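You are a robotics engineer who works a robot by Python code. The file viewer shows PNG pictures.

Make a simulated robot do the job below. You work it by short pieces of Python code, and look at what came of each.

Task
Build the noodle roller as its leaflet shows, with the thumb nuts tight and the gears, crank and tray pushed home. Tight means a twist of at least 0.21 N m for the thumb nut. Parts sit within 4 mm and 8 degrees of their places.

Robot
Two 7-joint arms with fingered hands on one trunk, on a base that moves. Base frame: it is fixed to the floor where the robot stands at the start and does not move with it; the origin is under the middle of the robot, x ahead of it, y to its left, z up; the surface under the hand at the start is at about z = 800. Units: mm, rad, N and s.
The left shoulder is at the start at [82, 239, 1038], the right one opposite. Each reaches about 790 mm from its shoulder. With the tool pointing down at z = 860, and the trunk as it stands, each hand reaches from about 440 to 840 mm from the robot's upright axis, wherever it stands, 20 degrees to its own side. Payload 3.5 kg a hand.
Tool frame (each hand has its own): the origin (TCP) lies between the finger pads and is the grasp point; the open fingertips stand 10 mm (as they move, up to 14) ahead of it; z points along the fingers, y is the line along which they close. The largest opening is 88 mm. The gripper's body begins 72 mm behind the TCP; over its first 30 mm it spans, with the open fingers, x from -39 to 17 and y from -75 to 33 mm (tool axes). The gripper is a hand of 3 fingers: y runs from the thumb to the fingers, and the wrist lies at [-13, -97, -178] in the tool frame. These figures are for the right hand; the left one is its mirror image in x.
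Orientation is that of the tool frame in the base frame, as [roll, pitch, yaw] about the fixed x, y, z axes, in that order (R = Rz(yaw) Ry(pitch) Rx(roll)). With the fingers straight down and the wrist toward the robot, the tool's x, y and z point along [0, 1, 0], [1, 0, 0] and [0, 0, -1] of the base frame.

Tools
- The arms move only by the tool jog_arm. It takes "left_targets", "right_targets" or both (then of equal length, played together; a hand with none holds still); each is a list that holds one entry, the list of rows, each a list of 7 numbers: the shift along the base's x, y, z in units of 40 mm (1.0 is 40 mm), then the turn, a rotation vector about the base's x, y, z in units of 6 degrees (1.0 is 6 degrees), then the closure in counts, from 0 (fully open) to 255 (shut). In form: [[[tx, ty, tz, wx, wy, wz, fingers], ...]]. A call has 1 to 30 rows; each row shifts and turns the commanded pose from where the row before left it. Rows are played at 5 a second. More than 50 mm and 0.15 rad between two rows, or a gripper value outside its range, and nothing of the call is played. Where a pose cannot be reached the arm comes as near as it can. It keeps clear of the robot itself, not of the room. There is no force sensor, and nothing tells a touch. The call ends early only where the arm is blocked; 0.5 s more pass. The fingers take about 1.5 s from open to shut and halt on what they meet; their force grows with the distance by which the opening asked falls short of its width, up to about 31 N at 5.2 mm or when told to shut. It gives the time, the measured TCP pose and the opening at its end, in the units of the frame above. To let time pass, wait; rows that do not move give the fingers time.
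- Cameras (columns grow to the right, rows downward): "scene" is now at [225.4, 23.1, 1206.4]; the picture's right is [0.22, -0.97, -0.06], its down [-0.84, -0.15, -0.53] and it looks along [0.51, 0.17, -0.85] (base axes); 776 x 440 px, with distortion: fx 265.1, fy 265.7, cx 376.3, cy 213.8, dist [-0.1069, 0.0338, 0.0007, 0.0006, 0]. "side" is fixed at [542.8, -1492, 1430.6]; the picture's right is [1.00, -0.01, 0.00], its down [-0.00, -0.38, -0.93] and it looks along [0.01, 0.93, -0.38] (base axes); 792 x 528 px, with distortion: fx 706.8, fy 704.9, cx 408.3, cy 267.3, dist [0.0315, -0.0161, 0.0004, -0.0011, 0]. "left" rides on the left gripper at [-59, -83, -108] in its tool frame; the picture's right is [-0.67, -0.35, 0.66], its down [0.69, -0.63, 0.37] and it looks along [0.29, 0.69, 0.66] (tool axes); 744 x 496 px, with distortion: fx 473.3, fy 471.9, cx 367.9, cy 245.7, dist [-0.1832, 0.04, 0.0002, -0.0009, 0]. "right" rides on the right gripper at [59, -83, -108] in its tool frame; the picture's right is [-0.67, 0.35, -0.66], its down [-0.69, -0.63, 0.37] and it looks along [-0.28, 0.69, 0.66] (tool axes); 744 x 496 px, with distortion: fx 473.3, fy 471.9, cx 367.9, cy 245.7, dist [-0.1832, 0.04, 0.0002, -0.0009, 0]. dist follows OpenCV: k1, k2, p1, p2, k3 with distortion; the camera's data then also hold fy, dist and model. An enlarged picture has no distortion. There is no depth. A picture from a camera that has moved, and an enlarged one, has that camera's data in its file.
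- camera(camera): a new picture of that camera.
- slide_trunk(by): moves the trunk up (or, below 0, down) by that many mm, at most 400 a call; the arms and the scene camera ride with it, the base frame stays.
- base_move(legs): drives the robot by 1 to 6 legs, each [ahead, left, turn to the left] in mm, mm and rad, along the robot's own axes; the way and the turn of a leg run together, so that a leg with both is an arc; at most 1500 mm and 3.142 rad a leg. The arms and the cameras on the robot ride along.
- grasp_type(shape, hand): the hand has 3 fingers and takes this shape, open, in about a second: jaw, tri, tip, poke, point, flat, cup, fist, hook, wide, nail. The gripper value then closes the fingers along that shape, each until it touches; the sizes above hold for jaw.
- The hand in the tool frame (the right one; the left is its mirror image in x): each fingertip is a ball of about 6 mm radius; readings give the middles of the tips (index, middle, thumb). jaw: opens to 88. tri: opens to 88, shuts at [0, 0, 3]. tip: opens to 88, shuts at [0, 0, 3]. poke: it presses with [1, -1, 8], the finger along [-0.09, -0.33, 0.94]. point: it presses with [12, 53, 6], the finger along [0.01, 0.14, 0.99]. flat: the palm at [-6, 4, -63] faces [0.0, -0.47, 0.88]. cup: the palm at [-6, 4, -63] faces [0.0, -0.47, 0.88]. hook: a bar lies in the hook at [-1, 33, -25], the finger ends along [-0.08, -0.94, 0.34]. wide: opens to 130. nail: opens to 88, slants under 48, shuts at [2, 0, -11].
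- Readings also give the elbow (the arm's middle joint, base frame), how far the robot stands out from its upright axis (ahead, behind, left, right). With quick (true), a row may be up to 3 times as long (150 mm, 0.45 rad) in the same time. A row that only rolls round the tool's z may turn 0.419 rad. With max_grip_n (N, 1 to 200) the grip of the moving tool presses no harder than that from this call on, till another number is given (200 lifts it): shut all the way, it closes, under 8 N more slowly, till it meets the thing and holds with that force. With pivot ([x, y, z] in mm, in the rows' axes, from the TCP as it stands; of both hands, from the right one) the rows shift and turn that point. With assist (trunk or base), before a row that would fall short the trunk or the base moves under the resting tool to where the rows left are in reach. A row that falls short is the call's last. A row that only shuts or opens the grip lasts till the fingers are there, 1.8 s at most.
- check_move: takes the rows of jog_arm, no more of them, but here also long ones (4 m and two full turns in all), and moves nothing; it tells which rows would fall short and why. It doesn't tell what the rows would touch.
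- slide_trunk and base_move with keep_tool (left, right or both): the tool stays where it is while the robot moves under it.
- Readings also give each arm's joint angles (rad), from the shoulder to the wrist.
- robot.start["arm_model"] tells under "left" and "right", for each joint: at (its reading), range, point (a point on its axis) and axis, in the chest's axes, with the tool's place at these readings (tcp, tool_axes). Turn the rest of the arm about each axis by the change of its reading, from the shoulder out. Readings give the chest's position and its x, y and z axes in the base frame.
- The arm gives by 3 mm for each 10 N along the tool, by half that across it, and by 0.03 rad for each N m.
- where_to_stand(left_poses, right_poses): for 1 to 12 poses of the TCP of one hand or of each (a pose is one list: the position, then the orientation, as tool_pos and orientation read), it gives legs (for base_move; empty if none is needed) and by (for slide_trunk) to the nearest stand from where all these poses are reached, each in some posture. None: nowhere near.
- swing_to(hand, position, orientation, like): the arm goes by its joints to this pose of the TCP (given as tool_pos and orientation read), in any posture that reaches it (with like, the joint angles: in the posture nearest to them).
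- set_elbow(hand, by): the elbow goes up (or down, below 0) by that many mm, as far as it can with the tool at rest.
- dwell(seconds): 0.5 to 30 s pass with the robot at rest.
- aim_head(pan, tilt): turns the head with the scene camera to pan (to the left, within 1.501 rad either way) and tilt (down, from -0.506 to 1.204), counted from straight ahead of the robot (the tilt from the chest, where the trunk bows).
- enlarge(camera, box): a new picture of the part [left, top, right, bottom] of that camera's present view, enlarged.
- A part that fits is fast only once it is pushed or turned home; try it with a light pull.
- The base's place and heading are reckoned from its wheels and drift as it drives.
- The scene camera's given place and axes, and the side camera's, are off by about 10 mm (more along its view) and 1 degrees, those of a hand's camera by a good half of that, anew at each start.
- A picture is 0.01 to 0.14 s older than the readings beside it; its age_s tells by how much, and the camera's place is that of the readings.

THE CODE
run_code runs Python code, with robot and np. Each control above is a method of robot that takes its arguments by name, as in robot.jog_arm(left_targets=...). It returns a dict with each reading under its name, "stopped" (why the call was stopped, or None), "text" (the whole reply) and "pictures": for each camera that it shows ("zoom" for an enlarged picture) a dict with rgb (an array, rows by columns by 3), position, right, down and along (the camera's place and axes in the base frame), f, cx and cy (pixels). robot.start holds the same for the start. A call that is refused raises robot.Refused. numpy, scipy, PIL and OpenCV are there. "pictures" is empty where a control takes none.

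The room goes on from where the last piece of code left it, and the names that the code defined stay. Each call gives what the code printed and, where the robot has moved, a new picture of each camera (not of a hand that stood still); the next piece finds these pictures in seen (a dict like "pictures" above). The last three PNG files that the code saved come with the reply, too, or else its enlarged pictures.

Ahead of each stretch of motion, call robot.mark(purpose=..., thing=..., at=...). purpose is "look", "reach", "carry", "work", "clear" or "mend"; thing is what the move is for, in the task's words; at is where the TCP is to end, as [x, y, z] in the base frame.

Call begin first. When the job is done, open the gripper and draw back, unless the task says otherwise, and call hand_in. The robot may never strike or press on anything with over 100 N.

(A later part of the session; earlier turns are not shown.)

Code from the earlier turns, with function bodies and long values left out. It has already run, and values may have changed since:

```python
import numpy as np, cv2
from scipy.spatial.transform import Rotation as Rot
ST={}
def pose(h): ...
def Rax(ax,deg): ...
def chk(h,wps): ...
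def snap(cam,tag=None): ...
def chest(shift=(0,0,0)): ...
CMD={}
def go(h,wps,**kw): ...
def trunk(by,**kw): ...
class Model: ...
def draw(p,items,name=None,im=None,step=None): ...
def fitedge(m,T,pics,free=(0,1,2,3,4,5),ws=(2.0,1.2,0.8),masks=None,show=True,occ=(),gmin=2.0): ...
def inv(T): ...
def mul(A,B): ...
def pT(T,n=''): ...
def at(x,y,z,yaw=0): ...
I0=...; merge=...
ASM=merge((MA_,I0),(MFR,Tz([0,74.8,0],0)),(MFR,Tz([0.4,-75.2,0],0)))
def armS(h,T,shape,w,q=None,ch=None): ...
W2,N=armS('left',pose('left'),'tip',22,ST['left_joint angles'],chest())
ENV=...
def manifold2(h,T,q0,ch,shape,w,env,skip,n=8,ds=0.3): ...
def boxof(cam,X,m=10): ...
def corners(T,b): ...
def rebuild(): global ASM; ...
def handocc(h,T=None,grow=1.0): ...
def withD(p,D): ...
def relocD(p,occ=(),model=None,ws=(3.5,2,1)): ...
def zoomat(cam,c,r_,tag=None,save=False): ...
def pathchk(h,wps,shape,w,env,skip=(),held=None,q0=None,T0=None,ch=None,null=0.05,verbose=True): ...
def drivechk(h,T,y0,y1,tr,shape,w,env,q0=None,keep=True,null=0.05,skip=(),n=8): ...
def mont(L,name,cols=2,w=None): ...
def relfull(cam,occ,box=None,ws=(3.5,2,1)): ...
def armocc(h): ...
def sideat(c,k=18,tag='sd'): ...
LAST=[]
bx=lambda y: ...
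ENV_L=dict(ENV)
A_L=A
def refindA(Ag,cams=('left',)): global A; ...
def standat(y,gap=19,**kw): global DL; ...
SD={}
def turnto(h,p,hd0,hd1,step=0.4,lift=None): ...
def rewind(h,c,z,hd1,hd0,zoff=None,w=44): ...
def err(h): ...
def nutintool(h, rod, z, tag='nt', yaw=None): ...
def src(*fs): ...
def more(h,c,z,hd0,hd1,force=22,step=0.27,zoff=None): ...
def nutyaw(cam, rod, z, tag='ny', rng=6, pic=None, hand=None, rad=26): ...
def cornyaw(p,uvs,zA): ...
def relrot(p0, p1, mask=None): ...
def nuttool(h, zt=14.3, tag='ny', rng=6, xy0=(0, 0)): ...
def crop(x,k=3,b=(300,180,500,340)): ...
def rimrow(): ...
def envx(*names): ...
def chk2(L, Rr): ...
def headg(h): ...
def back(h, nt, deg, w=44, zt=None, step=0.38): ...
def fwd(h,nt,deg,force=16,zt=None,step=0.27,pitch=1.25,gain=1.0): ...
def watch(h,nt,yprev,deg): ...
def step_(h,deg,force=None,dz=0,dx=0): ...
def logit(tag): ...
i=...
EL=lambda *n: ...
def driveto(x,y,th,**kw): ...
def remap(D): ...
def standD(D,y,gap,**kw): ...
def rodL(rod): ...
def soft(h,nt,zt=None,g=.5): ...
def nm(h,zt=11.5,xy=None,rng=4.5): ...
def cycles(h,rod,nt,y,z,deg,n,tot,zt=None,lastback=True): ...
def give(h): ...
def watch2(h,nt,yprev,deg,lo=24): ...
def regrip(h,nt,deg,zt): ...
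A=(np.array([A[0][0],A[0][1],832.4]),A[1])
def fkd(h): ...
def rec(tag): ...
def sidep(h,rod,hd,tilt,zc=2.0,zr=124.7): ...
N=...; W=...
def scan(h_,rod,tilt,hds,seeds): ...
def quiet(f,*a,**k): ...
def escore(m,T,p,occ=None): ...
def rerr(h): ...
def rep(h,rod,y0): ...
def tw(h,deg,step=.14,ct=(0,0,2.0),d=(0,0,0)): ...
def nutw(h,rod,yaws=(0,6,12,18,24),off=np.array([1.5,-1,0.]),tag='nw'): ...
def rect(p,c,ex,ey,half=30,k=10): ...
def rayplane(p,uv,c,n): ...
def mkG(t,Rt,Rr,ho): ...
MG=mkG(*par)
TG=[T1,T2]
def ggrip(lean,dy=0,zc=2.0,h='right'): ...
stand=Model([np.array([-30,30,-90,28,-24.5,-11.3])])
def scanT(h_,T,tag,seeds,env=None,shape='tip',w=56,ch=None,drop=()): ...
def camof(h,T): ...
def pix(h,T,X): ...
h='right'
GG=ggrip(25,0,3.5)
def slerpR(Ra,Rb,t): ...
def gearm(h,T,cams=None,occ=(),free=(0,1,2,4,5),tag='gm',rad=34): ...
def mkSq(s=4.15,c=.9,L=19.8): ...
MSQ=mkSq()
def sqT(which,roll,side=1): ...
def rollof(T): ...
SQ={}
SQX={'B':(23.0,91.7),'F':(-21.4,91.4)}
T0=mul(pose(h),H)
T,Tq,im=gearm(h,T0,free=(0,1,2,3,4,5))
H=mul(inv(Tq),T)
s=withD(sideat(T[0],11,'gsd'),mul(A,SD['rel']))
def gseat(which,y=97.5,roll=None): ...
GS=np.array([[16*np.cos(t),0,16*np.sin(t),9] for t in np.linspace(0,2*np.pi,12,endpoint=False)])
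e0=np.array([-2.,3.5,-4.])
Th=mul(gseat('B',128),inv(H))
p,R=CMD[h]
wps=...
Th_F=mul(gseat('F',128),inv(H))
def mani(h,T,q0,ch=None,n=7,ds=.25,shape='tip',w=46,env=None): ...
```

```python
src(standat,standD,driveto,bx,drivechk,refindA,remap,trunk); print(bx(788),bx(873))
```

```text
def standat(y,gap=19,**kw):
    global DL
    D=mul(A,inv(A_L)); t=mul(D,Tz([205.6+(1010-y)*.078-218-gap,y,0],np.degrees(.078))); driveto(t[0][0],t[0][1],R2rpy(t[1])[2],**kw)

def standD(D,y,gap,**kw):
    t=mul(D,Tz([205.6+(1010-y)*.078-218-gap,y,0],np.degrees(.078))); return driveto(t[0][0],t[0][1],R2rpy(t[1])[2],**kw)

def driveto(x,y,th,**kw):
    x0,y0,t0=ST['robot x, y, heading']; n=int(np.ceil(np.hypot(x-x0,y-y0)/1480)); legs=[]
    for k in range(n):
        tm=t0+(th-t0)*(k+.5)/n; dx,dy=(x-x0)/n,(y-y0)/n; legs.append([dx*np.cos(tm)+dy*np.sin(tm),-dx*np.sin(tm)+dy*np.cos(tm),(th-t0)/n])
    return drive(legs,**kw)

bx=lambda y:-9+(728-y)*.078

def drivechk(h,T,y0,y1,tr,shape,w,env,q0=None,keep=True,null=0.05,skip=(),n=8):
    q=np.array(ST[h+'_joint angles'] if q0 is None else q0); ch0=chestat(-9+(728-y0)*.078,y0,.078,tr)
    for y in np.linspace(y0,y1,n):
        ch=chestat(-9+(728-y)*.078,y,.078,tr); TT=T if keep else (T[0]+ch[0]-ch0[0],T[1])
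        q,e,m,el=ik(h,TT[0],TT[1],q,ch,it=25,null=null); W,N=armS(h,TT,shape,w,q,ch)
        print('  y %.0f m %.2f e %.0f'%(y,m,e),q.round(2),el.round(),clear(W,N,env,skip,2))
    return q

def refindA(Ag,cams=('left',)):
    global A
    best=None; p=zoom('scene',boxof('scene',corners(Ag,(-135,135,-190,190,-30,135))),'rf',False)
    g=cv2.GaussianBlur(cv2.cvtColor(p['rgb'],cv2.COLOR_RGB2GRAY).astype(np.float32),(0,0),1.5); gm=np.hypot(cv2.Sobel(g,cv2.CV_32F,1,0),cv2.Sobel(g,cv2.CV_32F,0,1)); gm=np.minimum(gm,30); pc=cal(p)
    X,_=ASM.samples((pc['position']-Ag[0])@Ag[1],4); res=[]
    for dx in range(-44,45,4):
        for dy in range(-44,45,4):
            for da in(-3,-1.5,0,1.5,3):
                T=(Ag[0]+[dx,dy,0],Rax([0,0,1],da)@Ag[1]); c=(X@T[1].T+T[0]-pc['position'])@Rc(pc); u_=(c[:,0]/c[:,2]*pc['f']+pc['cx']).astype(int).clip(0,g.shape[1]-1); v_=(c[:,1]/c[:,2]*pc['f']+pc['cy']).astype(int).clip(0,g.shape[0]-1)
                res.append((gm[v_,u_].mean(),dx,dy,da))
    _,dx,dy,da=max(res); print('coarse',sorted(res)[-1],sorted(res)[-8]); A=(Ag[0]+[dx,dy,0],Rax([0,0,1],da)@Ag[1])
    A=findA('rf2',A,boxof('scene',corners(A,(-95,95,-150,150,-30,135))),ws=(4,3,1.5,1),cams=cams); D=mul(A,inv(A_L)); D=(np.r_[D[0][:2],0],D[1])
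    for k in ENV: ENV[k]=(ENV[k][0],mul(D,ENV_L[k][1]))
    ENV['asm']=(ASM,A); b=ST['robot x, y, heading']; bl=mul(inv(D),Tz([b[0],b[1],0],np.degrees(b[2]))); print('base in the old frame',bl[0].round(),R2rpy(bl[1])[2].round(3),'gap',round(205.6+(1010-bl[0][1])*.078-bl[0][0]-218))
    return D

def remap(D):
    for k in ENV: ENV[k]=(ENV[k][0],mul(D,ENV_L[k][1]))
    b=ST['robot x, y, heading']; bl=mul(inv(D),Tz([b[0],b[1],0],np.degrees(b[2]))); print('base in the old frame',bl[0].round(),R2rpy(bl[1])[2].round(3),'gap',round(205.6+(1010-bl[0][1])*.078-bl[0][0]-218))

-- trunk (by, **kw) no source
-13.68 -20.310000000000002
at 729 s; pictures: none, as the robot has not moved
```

```python
Dn=mul(A,inv(A_L)); Dn=(np.r_[Dn[0][:2],0],Dn[1]); ENV_L['gears']=(ENV['gears'][0],mul(inv(Dn),TG[0])); TGA=[mul(inv(A),t) for t in TG]
wps=[dict(p=[668,595,950],v=40),dict(p=[635,660,1018],R=slerpR(R,Th[1],.35),v=42)]
pathchk(h,wps,'tip',46,ENV,held=(GS,H))
r=go(h,wps,quiet=True); print(r['stopped'],[k for k in r if 'reach' in k])
standat(873,21,keep_tool='left'); print(ST['robot x, y, heading'],ST['left_joint angles'],ST['left_tool_pos']); err('left'); err('right')
D=refindA(A); A=(np.array([A[0][0],A[0][1],832.4]),A[1]); rebuild()
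```

```text
wp 0 [668. 595. 950.] (42.9, 'asm', 'cam') (42.9, 'gears', 'part') m 0.34 e 0 [ 2.23  1.02 -2.09  1.43 -2.11  1.12 -2.66] [ 342.  470. 1201.]
  wp 1 [ 635.  660. 1018.] (63.9, 'asm', 'cam') (91.4, 'asm', 'part') m 0.36 e 0 [ 2.4   0.91 -2.07  1.48 -2.14  1.39 -2.58] [ 331.  510. 1241.]
None []
left p [ 563.8 1071.5  924.6] y [ 0.165 -0.89   0.425] z [ 0.071 -0.419 -0.905] w 39.8 q [ 1.39  0.68 -0.52  0.93  2.47 -1.67 -0.66] elb [ 262. 1261.  992.]
right p [ 620.4  761.5 1014. ] y [0.992 0.116 0.054] z [ 0.098 -0.422 -0.901] w 35.1 q [ 2.43  0.9  -2.11  1.5  -2.11  1.36 -2.54] elb [ 314.  607. 1251.]
t 733.7 base [-70.4, 871.4, 0.142] chest [-17.5, 878.2, 1058.2]
[-70.4, 871.4, 0.142] [1.388, 0.682, -0.52, 0.929, 2.471, -1.674, -0.66] [563.8, 1071.5, 924.6]
   t 733.7 meas-cmd [0. 0. 0.] [0. 0. 0.] tips [[-5.2, 26.1, 4.3], [8.8, 26.2, 3.1], [-1.0, -26.9, 2.8]] q [ 1.39  0.68 -0.52  0.93  2.47 -1.67 -0.66]
   t 733.7 meas-cmd [0. 0. 0.] [0. 0. 0.] tips [[1.6, 22.4, 3.5], [-7.1, -0.4, -50.6], [1.6, -26.9, 2.9]] q [ 2.43  0.9  -2.11  1.5  -2.11  1.36 -2.54]
coarse (np.float32(27.544498), 0, 0, 0) (np.float32(25.273333), 4, 0, 0)
  edges: ['rf2_s n1174 in0.60', 'rf2_left n886 in0.71']
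A [501.9 815.5 832.3] rpy deg [ 0.   0.  -5.5]
base in the old frame [-26. 876.   0.] 0.086 gap 24
at 734 s; pictures: scene, right, left, side, z1.png
```

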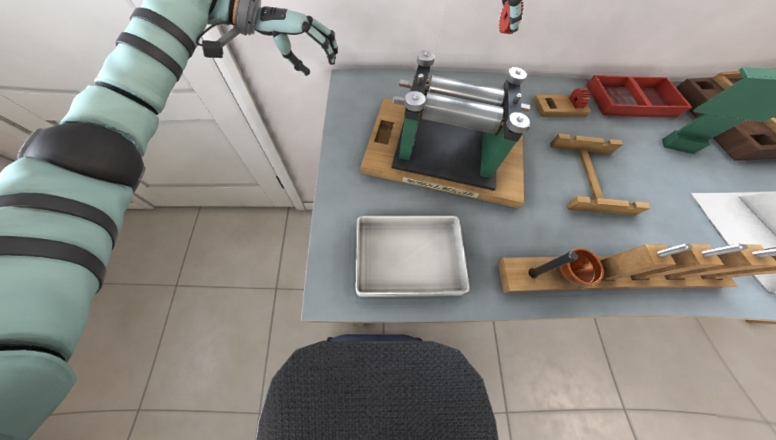

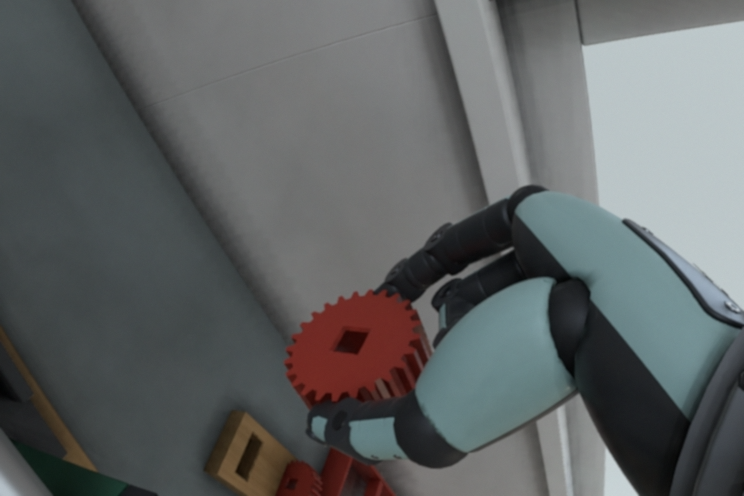

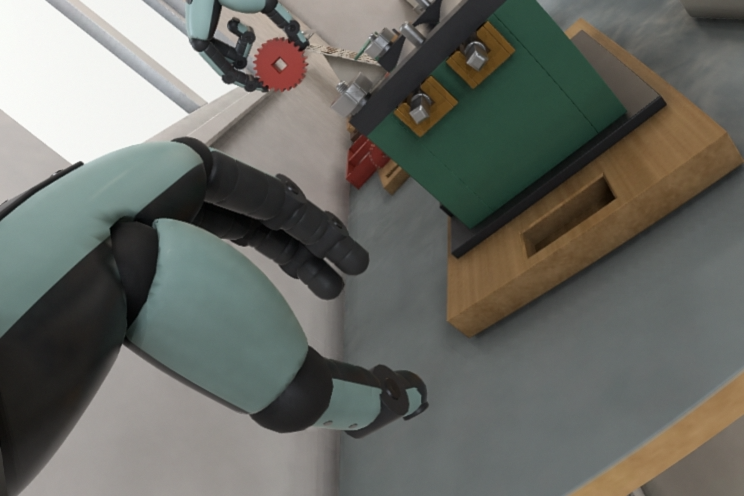

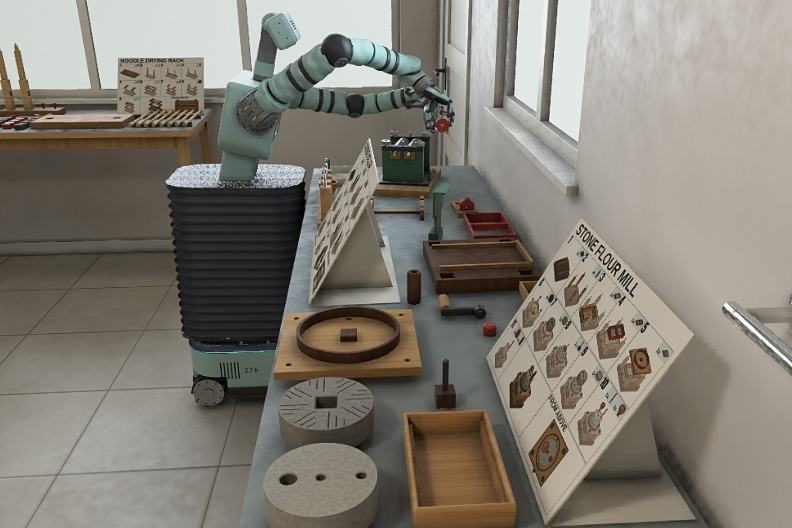

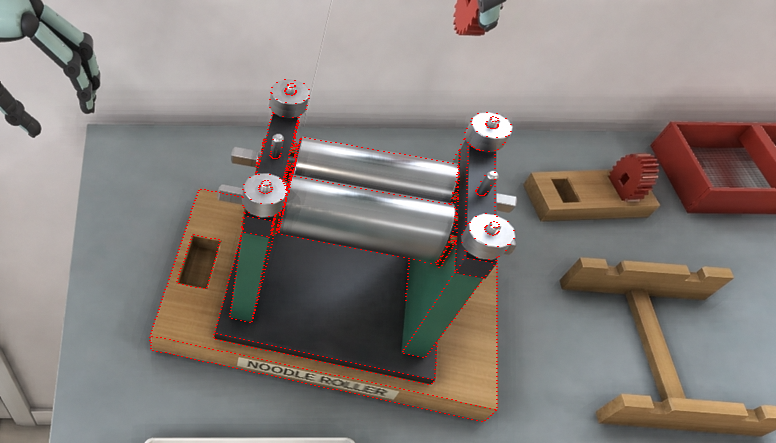

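```python
T,Tq,im=gearm(h,mul(pose(h),H),free=(0,1,2,3,4,5)); H=mul(inv(Tq),T); pT(mul(H,GG),'dev from plan')
Th=mul(gseat('B',128),inv(H)); p,R=CMD[h]
wps=[dict(p=[572,885,1018],R=slerpR(R,Th[1],.8),v=42),dict(p=Th[0]+[6,4,55],R=Th[1],v=35),dict(p=Th[0],v=20)]
pathchk(h,wps,'tip',46,ENV,held=(GS,H)); c_=chk(h,wps)
if 'every row is in reach' in str(c_.get('text','') if isinstance(c_,dict) else c_) or c_ is None or c_ is True: pass
print(type(c_))
```

```text
edges: ['gm n855 in0.82']
dev from plan [ 2.5 -0.8 -0.7] rpy deg [-3.1  0.8  0.9]
  wp 0 [ 572.  885. 1018.] (42.6, 'asm', 'ttip') (24.4, 'asm', 'part') m 0.46 e 0 [ 2.46  0.52 -2.05  1.32 -2.11  1.66 -2.37] [ 315.  721. 1246.]
  wp 1 [543. 944. 983.] (36.1, 'asm', 'itip') (15.6, 'asm', 'part') m 0.51 e 0 [ 2.43  0.32 -2.04  1.22 -2.11  1.74 -2.28] [ 309.  777. 1222.]
  wp 2 [537. 940. 928.] (31.8, 'asm', 'itip') (31.2, 'asm', 'part') m 0.50 e 0 [ 2.36  0.3  -2.06  1.29 -2.15  1.7  -2.14] [ 321.  779. 1200.]
right 4 rows: every row is in reach
right fingertips at the last pose, as now bent (base frame): [[560.0, 937.0, 928.0], [530.0, 955.0, 976.0], [510.0, 942.0, 921.0]]
<class 'dict'>
at 734 s; pictures: scene, side, 2149_zoom.png
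```

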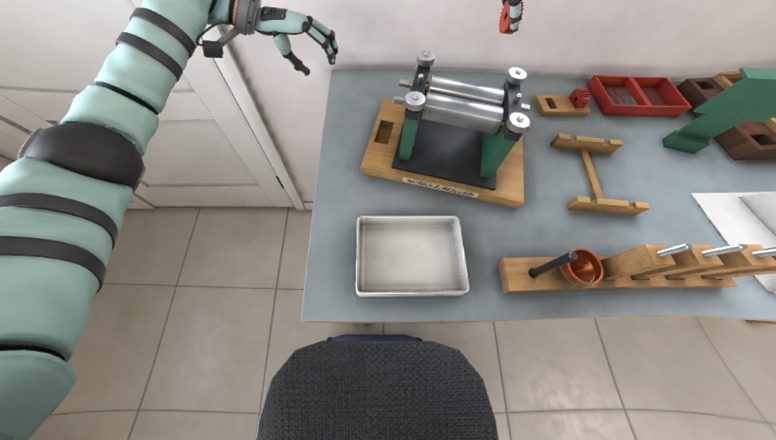

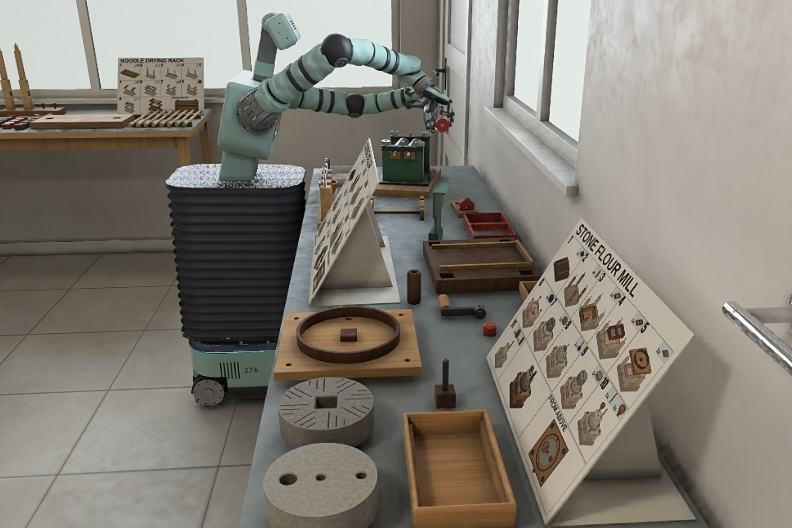

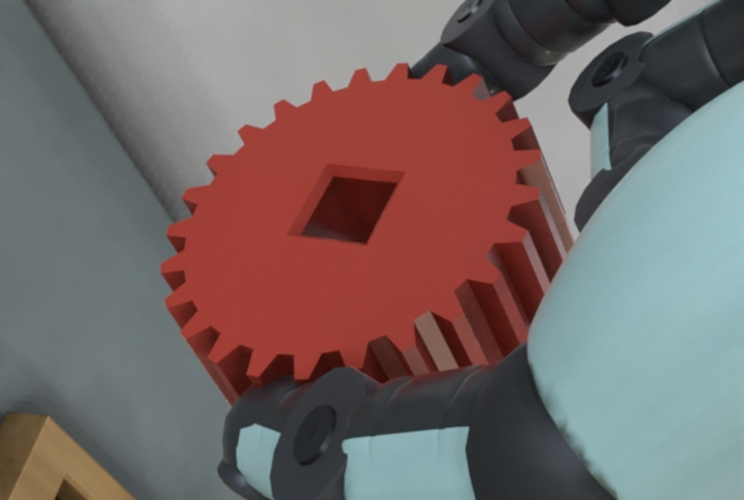

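```python
r=go(h,wps,quiet=True); print(r['stopped'],[k for k in r if 'reach' in k]); err(h)
def measG(h,H,which,T0=None,cams=('left','scene','right'),tag='mg',rad=40,name='z1',m=None,ws=(3,2,1.2,.6)):
    m=m or MG; T0=T0 or mul(pose(h),H); ho=handocc(h); lo=handocc('left'); ao=[armocc('left'),armocc('right')]; pics=[]
    for cam in cams:
        if cam=='scene': D=relfull('scene',ao+[(m,T0)],boxof('scene',corners(A,(-95,95,-150,150,-30,135))))
        else: D=relocD(snap(cam,tag+'_f'+cam),[lo,ho,(m,T0)],ws=(6,3.5,2,1))
        pics.append(withD(zoomat(cam,T0[0]-A[1][:,1]*6,rad,tag+cam),D))
    T=fitedge(m,T0,pics,free=(0,1,2),ws=ws[:2],occ=[ho,(ASM,A)],show=False); T=fitedge(m,T,pics,ws=ws[1:],occ=[ho,(ASM,A)])
    rel=mul(inv(gseat(which,0)),T); print('   gear rel. shaft',rel[0].round(2),'rot',np.degrees(Rot.from_matrix(rel[1]).as_rotvec()).round(1),'inner face %.1f'%(rel[0][1]-8))
    Ts=mul(at(SQX[which][0],109.3,SQX[which][1]),(np.zeros(3),Rax([0,1,0],SQ[which])))
    mont([draw(q,[(m,T),(MSQ,Ts)]) for q in pics],name); LAST[:]=pics; return T
T=measG(h,H,'B')
```

```text
None []
   t 736.9 meas-cmd [-1.9 -0.6 -0.1] [-0.08  0.1  -0.26] tips [[2.2, 22.5, 3.0], [-7.1, -0.4, -50.6], [2.2, -27.1, 3.3]] q [ 2.39  0.3  -2.1   1.32 -2.1   1.67 -2.11]
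  edges: ['mgleft n976 in0.45', 'mgscene n672 in0.77', 'mgright n744 in0.45']
   gear rel. shaft [ -4.29 128.13   0.81] rot [ 0.7 -0.6 -1.1] inner face 120.1
at 737 s; pictures: scene, right, side, z1.png
```

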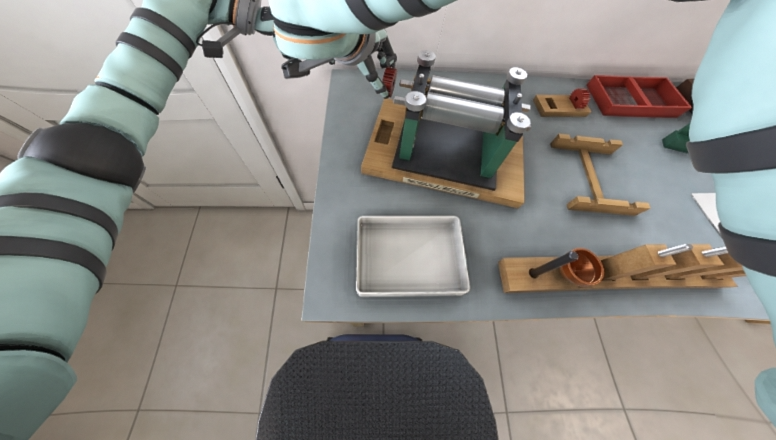

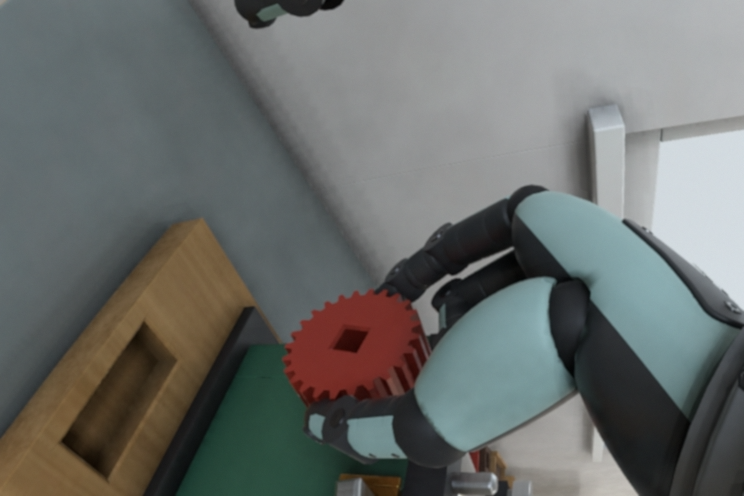

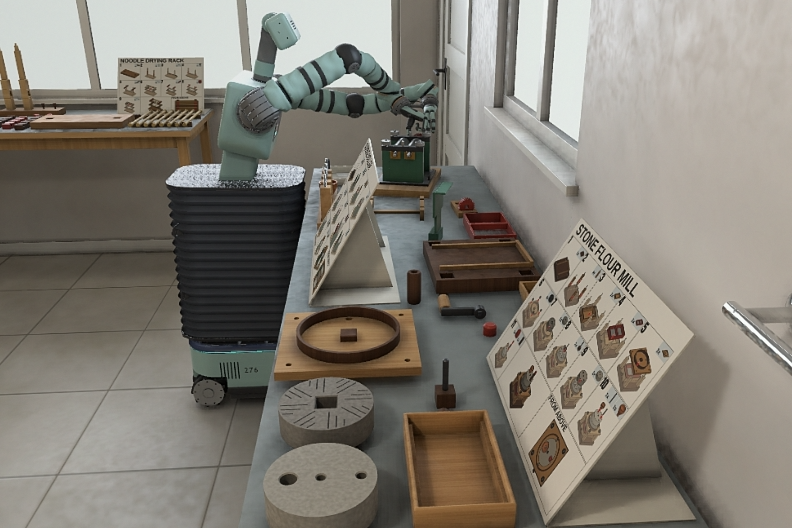

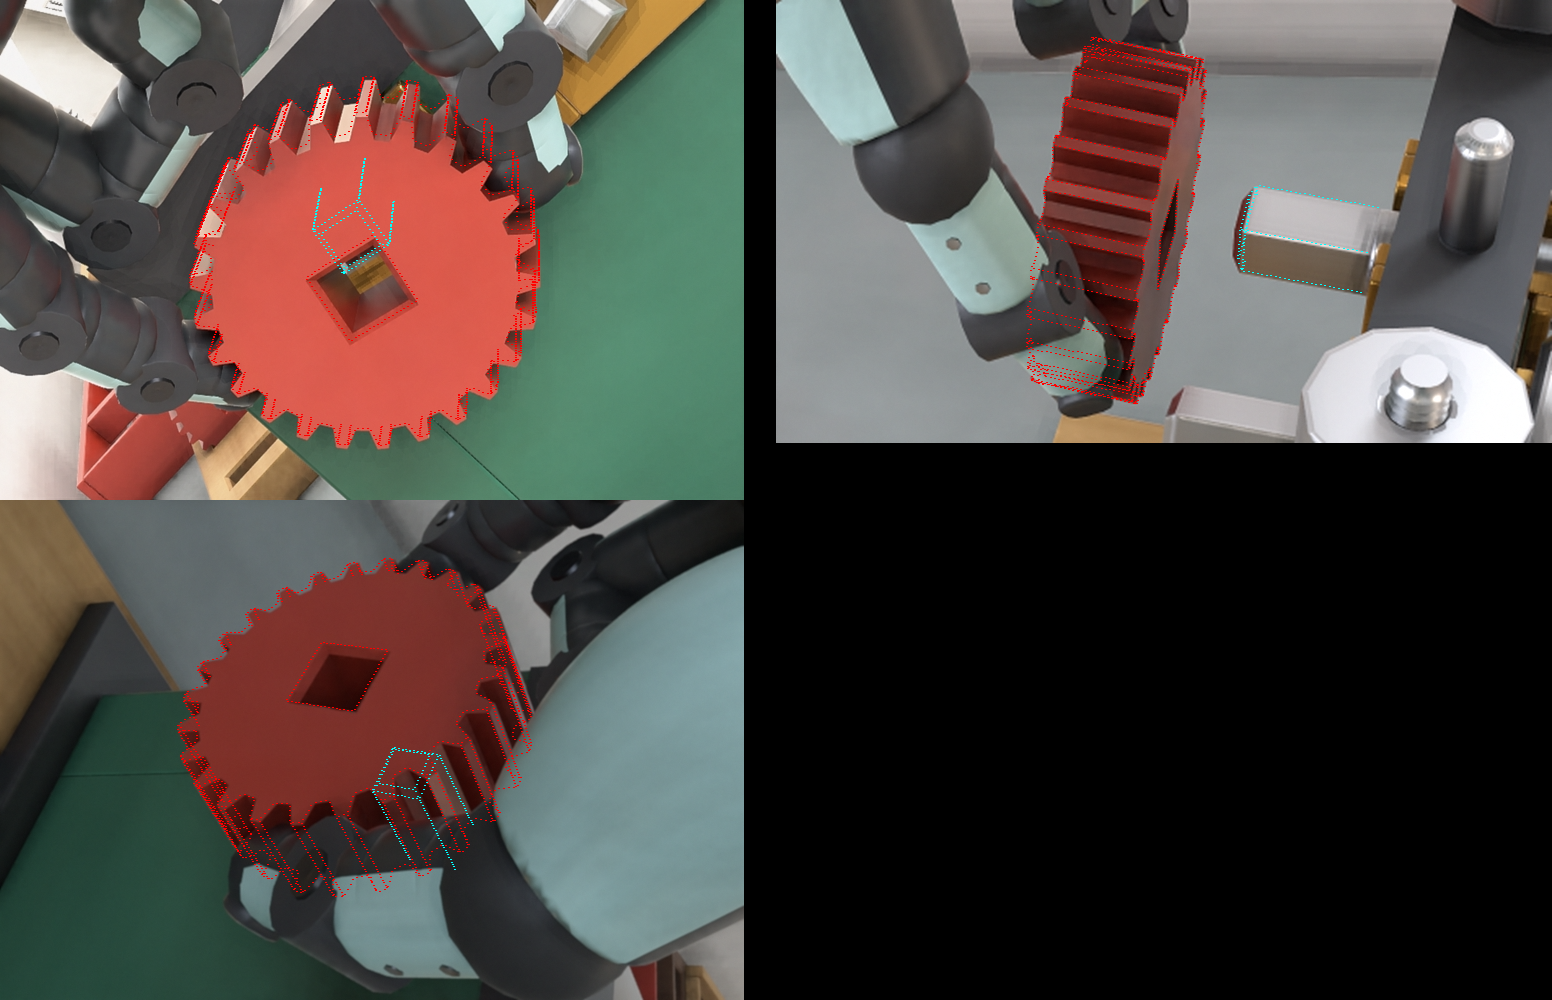

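```python
T=measG(h,H,'B',T0=T,cams=('left','scene'),name='z2')
def mv(h,Tcur,Ttar,rot=1.0):
    # commanded tool pose that takes the held part from Tcur to Ttar
    p,R=CMD[h]; Q=Rot.from_rotvec(Rot.from_matrix(Ttar[1]@Tcur[1].T).as_rotvec()*rot).as_matrix(); pm=pose(h)[0]
    return dict(p=p+(Ttar[0]+Q@(pm-Tcur[0]))-pm,R=Q@R)
w_=mv(h,T,gseat('B',119.5)); print(w_['p']-CMD[h][0]); pm0=pose(h)
r=go(h,[dict(w_,v=6)],quiet=True); err(h)
T=measG(h,H,'B',T0=mul(pose(h),mul(inv(pm0),T)),cams=('left','scene'))
```

```text
edges: ['mgleft n985 in0.47', 'mgscene n700 in0.66']
   gear rel. shaft [ -4.06 128.19   0.45] rot [ 0.6 -0.5 -1. ] inner face 120.2
[ 3.283 -8.955  0.367]
   t 737.6 meas-cmd [-1.4 -0.   0.8] [-0.04 -0.06 -0.21] tips [[2.0, 22.9, 3.3], [-7.1, -0.4, -50.6], [2.2, -27.1, 3.3]] q [ 2.39  0.32 -2.1   1.34 -2.11  1.66 -2.12]
  edges: ['mgleft n991 in0.66', 'mgscene n762 in0.42']
   gear rel. shaft [  0.44 119.38   0.33] rot [-0.2 -0.3  0.4] inner face 111.4
at 738 s; pictures: scene, right, side, z2.png, z1.png
```

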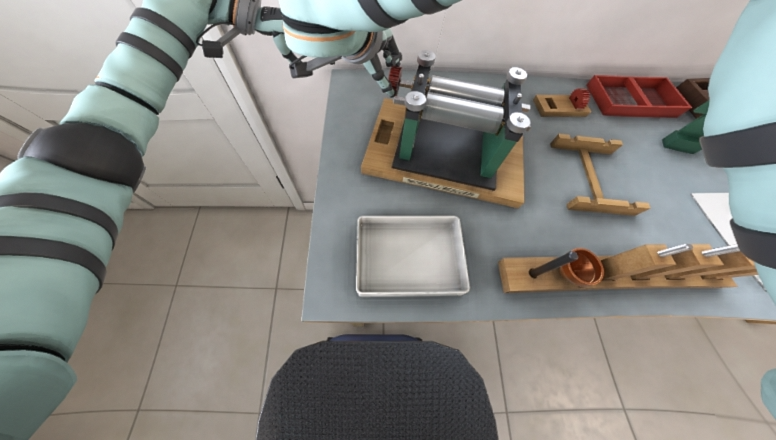

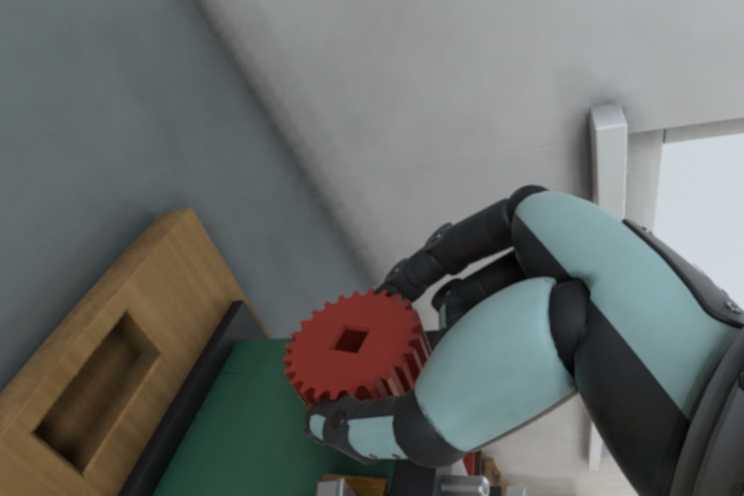

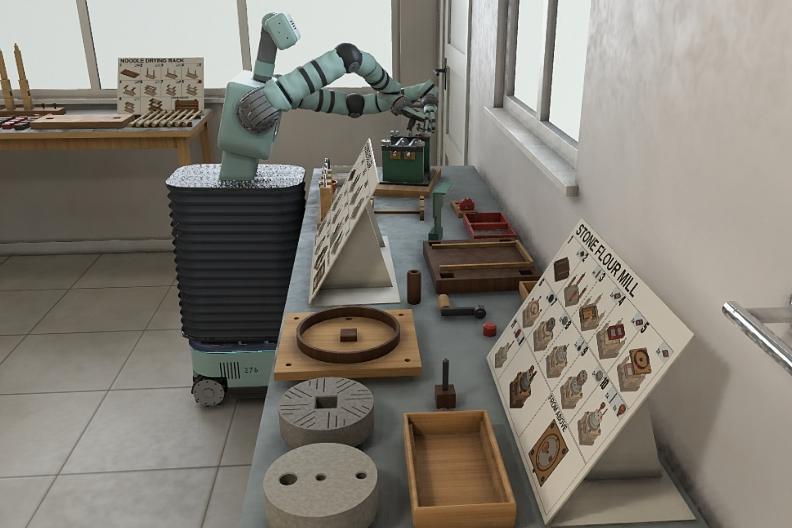

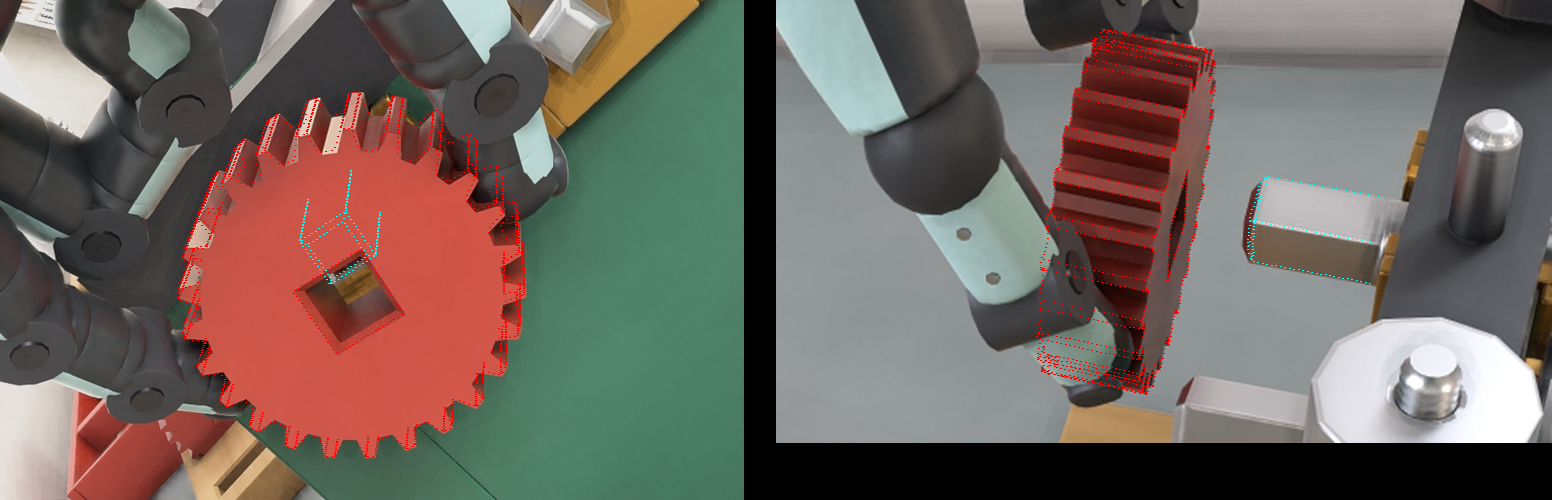

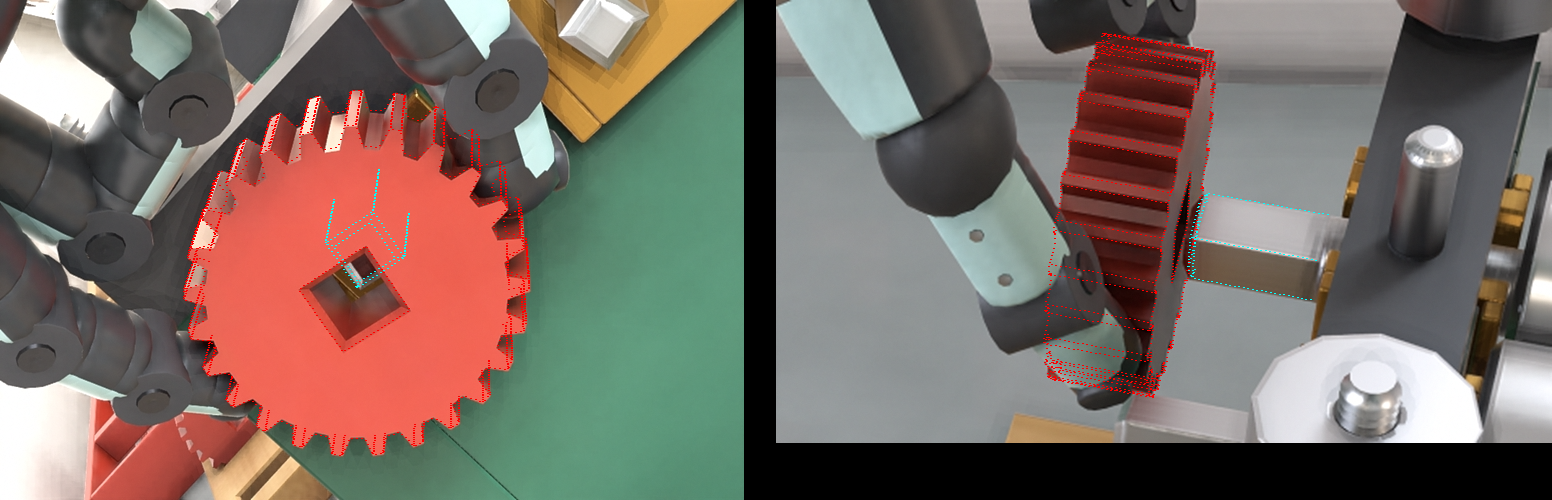

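```python
w_=mv(h,T,gseat('B',100.5),rot=0); pm0=pose(h); p,R=CMD[h]; ey=A[1][:,1]
r=go(h,[dict(p=w_['p']+ey*14,v=2.5),dict(p=w_['p'],v=4)],quiet=True); err(h)
T=measG(h,H,'B',T0=mul(pose(h),mul(inv(pm0),T)),cams=('left','scene'))
```

```text
t 739.3 meas-cmd [ 0.7 -0.6  0.6] [-0.08  0.05 -0.15] tips [[2.0, 21.6, 2.3], [-7.1, -0.4, -50.6], [2.2, -27.1, 3.3]] q [ 2.4   0.38 -2.12  1.43 -2.12  1.64 -2.08]
  edges: ['mgleft n994 in0.71', 'mgscene n670 in0.35']
   gear rel. shaft [  0.84 100.11  -0.16] rot [-0.2 -0.5  0.1] inner face 92.1
at 739 s; pictures: scene, right, side, z1.png
```

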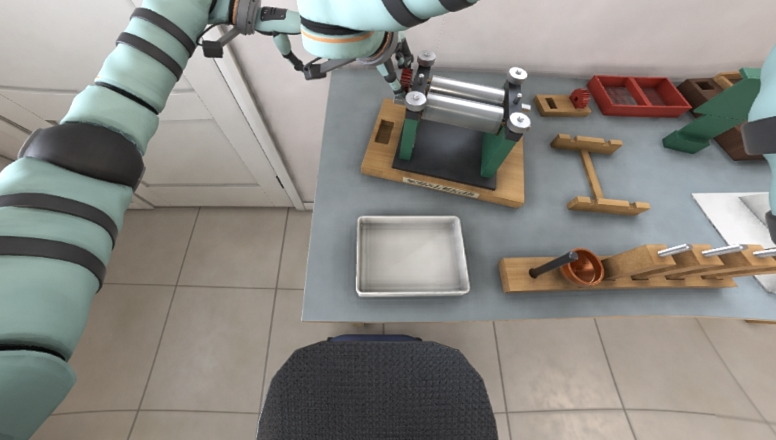

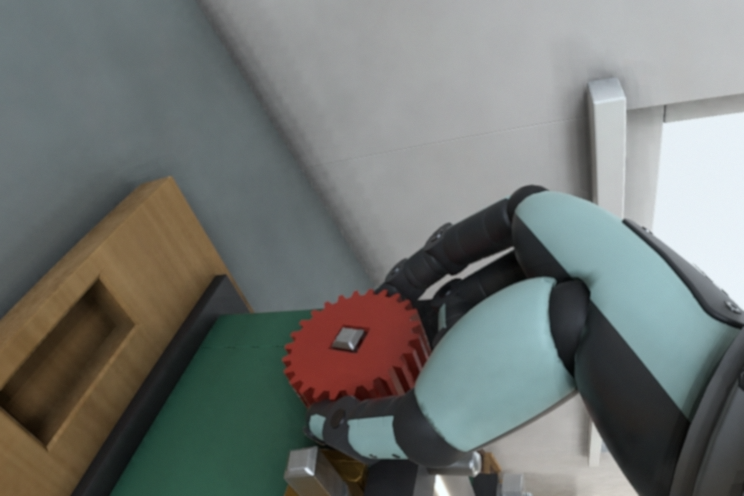

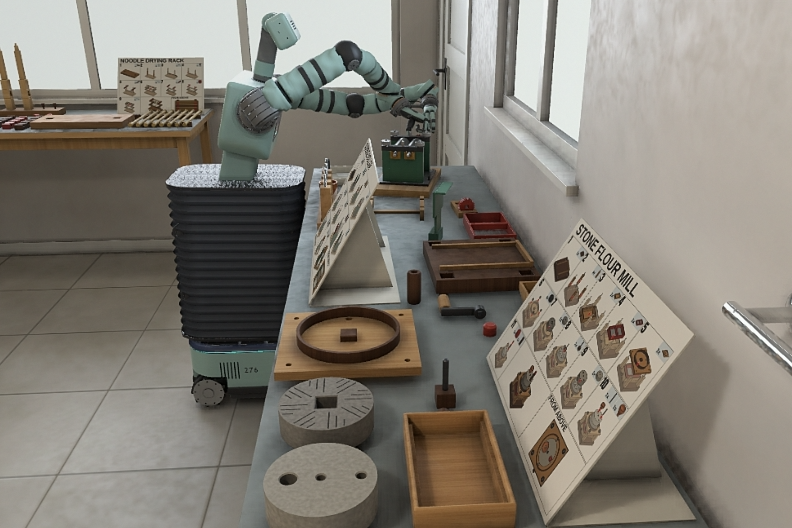

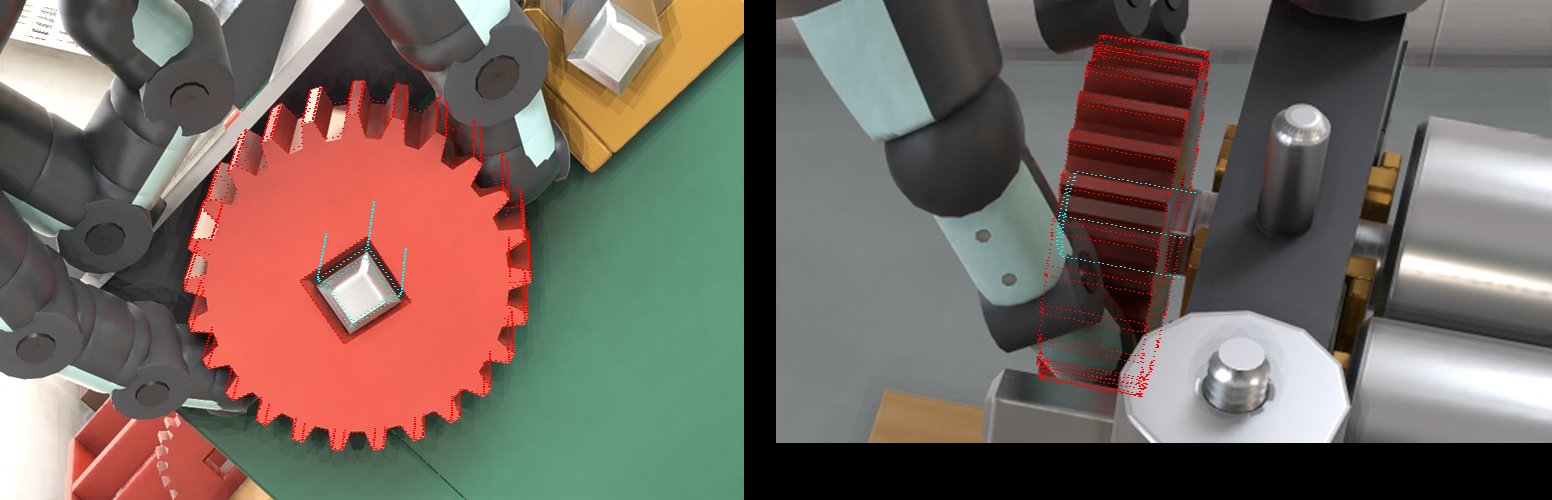

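```python
robot.mark(purpose='work',thing='gear',at=[float(v) for v in CMD[h][0]-ey*7])
r=go(h,[dict(d=-ey*7,v=2.5,g=255)],max_grip_n=22,quiet=True); err(h)
T=measG(h,H,'B',T0=(T[0]-ey*2.6,T[1]),cams=('left','scene'))
Tg_,Tq,im=gearm(h,mul(pose(h),H),free=(0,1,2,3,4,5)); pT(mul(mul(inv(Tq),Tg_),GG),'in hand dev'); z_=zoomat('scene',at(23,90,92)[0],20); mont([im,z_],'z2')
```

```text
t 740.1 meas-cmd [0.4 3.3 0.3] [ 0.02 -0.02  0.16] tips [[-0.7, 22.1, 4.1], [-7.1, -0.4, -50.6], [2.8, -26.8, 2.7]] q [ 2.41  0.4  -2.12  1.46 -2.13  1.63 -2.06]
  edges: ['mgleft n985 in0.69', 'mgscene n537 in0.31']
   gear rel. shaft [ 0.64 96.4  -0.26] rot [-0.1 -2.9 -2.7] inner face 88.4
  edges: ['gm n693 in0.57']
in hand dev [ 4.5 -0.9 -2.4] rpy deg [-1.9  1.2  3.4]
at 740 s; pictures: scene, right, side, z1.png, z2.png
```

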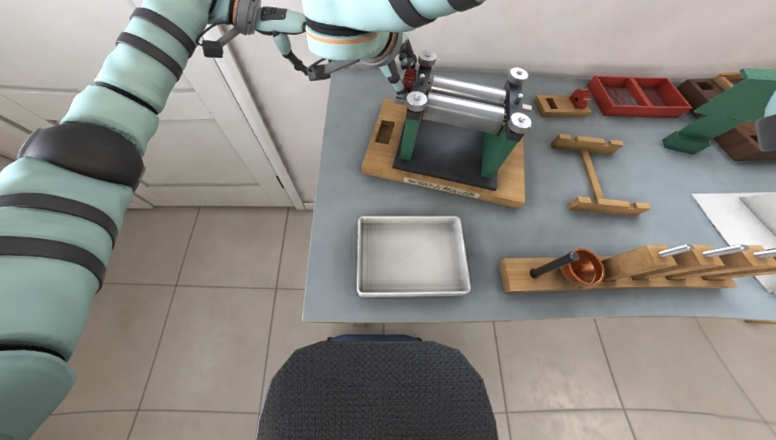

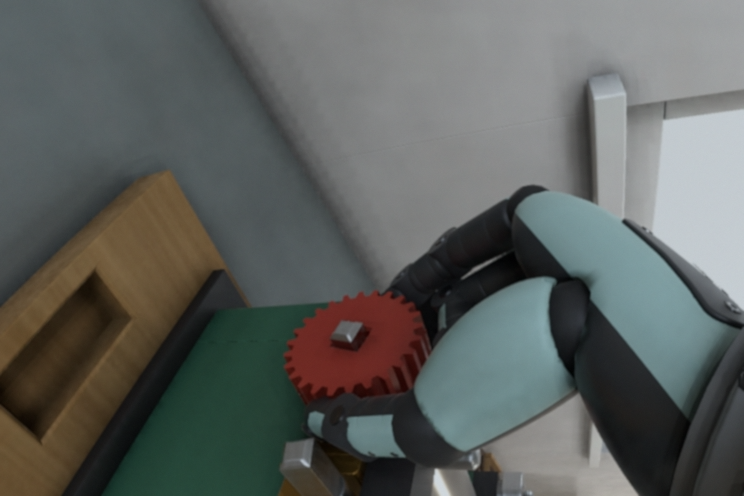

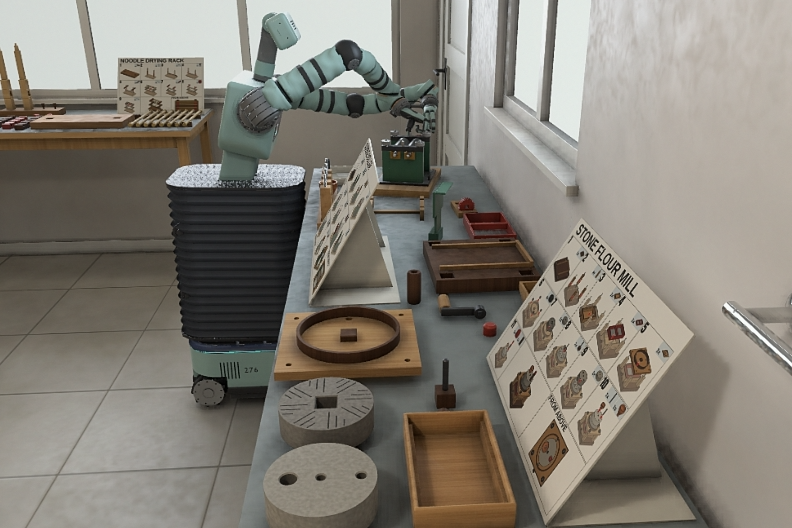

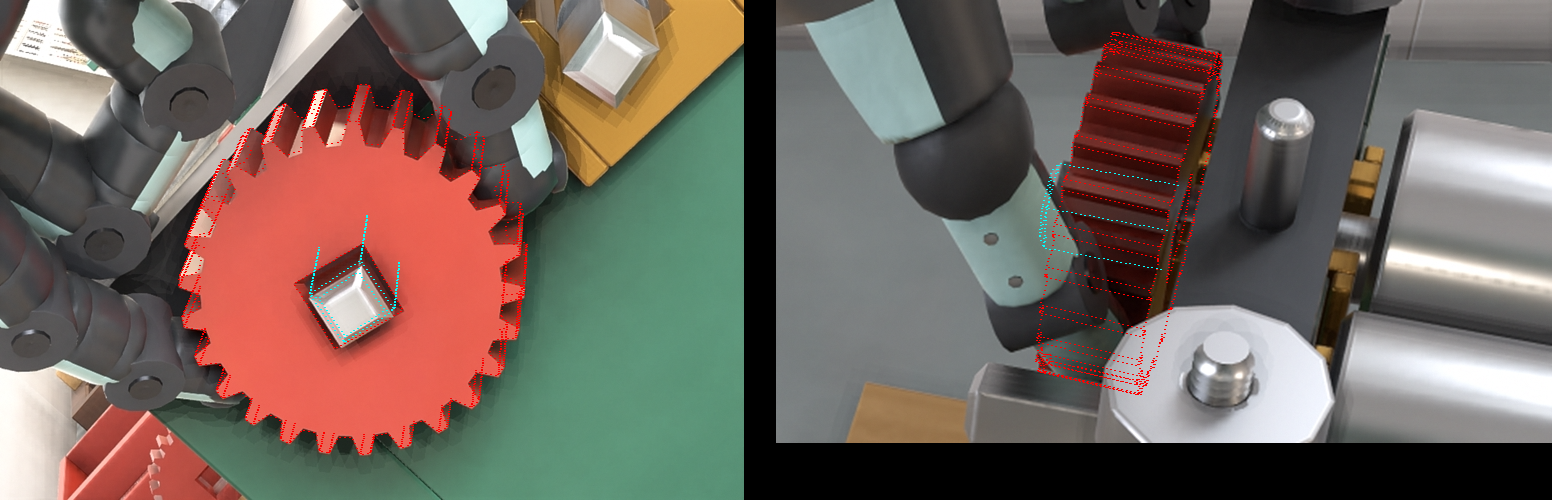

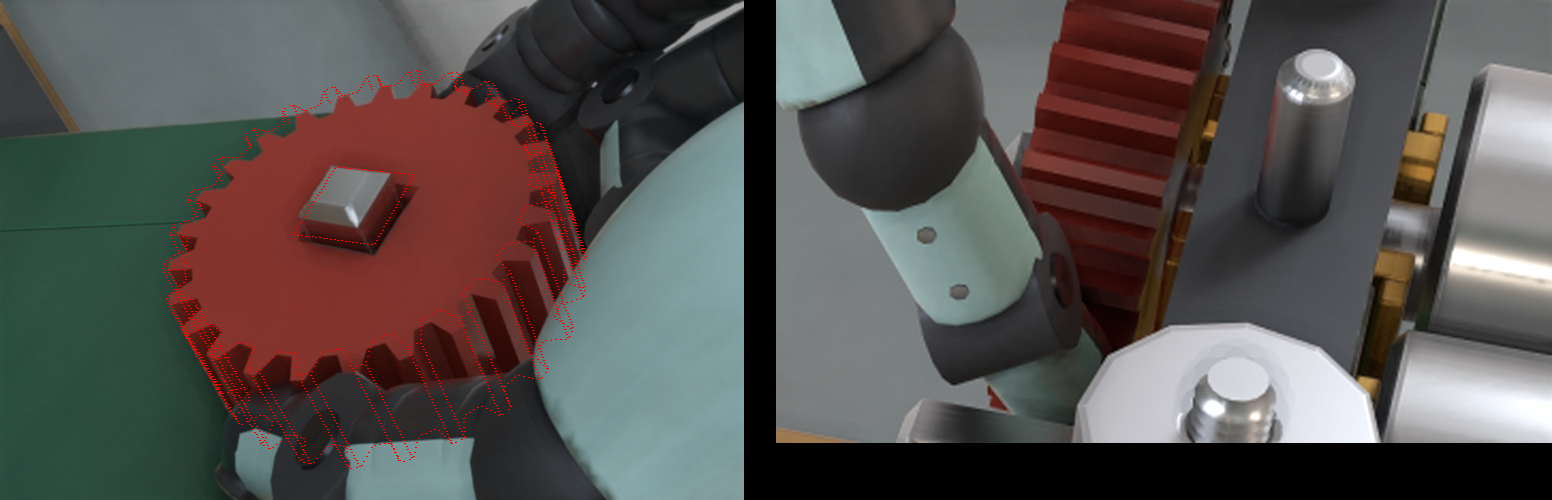

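```python
pm0=pose(h)
r=go(h,[dict(d=ey*7.5,v=2.5,g=255)],max_grip_n=16,quiet=True); err(h); print('hand moved',((pose(h)[0]-pm0[0])@A[1]).round(1))
T=measG(h,H,'B',T0=(T[0]+ey*1.5,gseat('B')[1]),cams=('left','scene'))
z_=zoomat('scene',at(23,90,92)[0],20); z2=zoomat('right',T[0],30); mont([z2,z_],'z2')
```

```text
t 741.1 meas-cmd [ 0.4 -0.1  0.2] [-0.1  -0.05 -0.27] tips [[-1.0, 22.6, 3.2], [-7.1, -0.4, -50.6], [-0.9, -27.0, 2.0]] q [ 2.4   0.38 -2.12  1.43 -2.12  1.64 -2.08]
hand moved [ 0.3  4.  -0.1]
  edges: ['mgleft n930 in0.70', 'mgscene n609 in0.37']
   gear rel. shaft [ 1.   97.13 -0.08] rot [-0.4  0.2  0.7] inner face 89.1
at 741 s; pictures: scene, right, side, z1.png, z2.png
```

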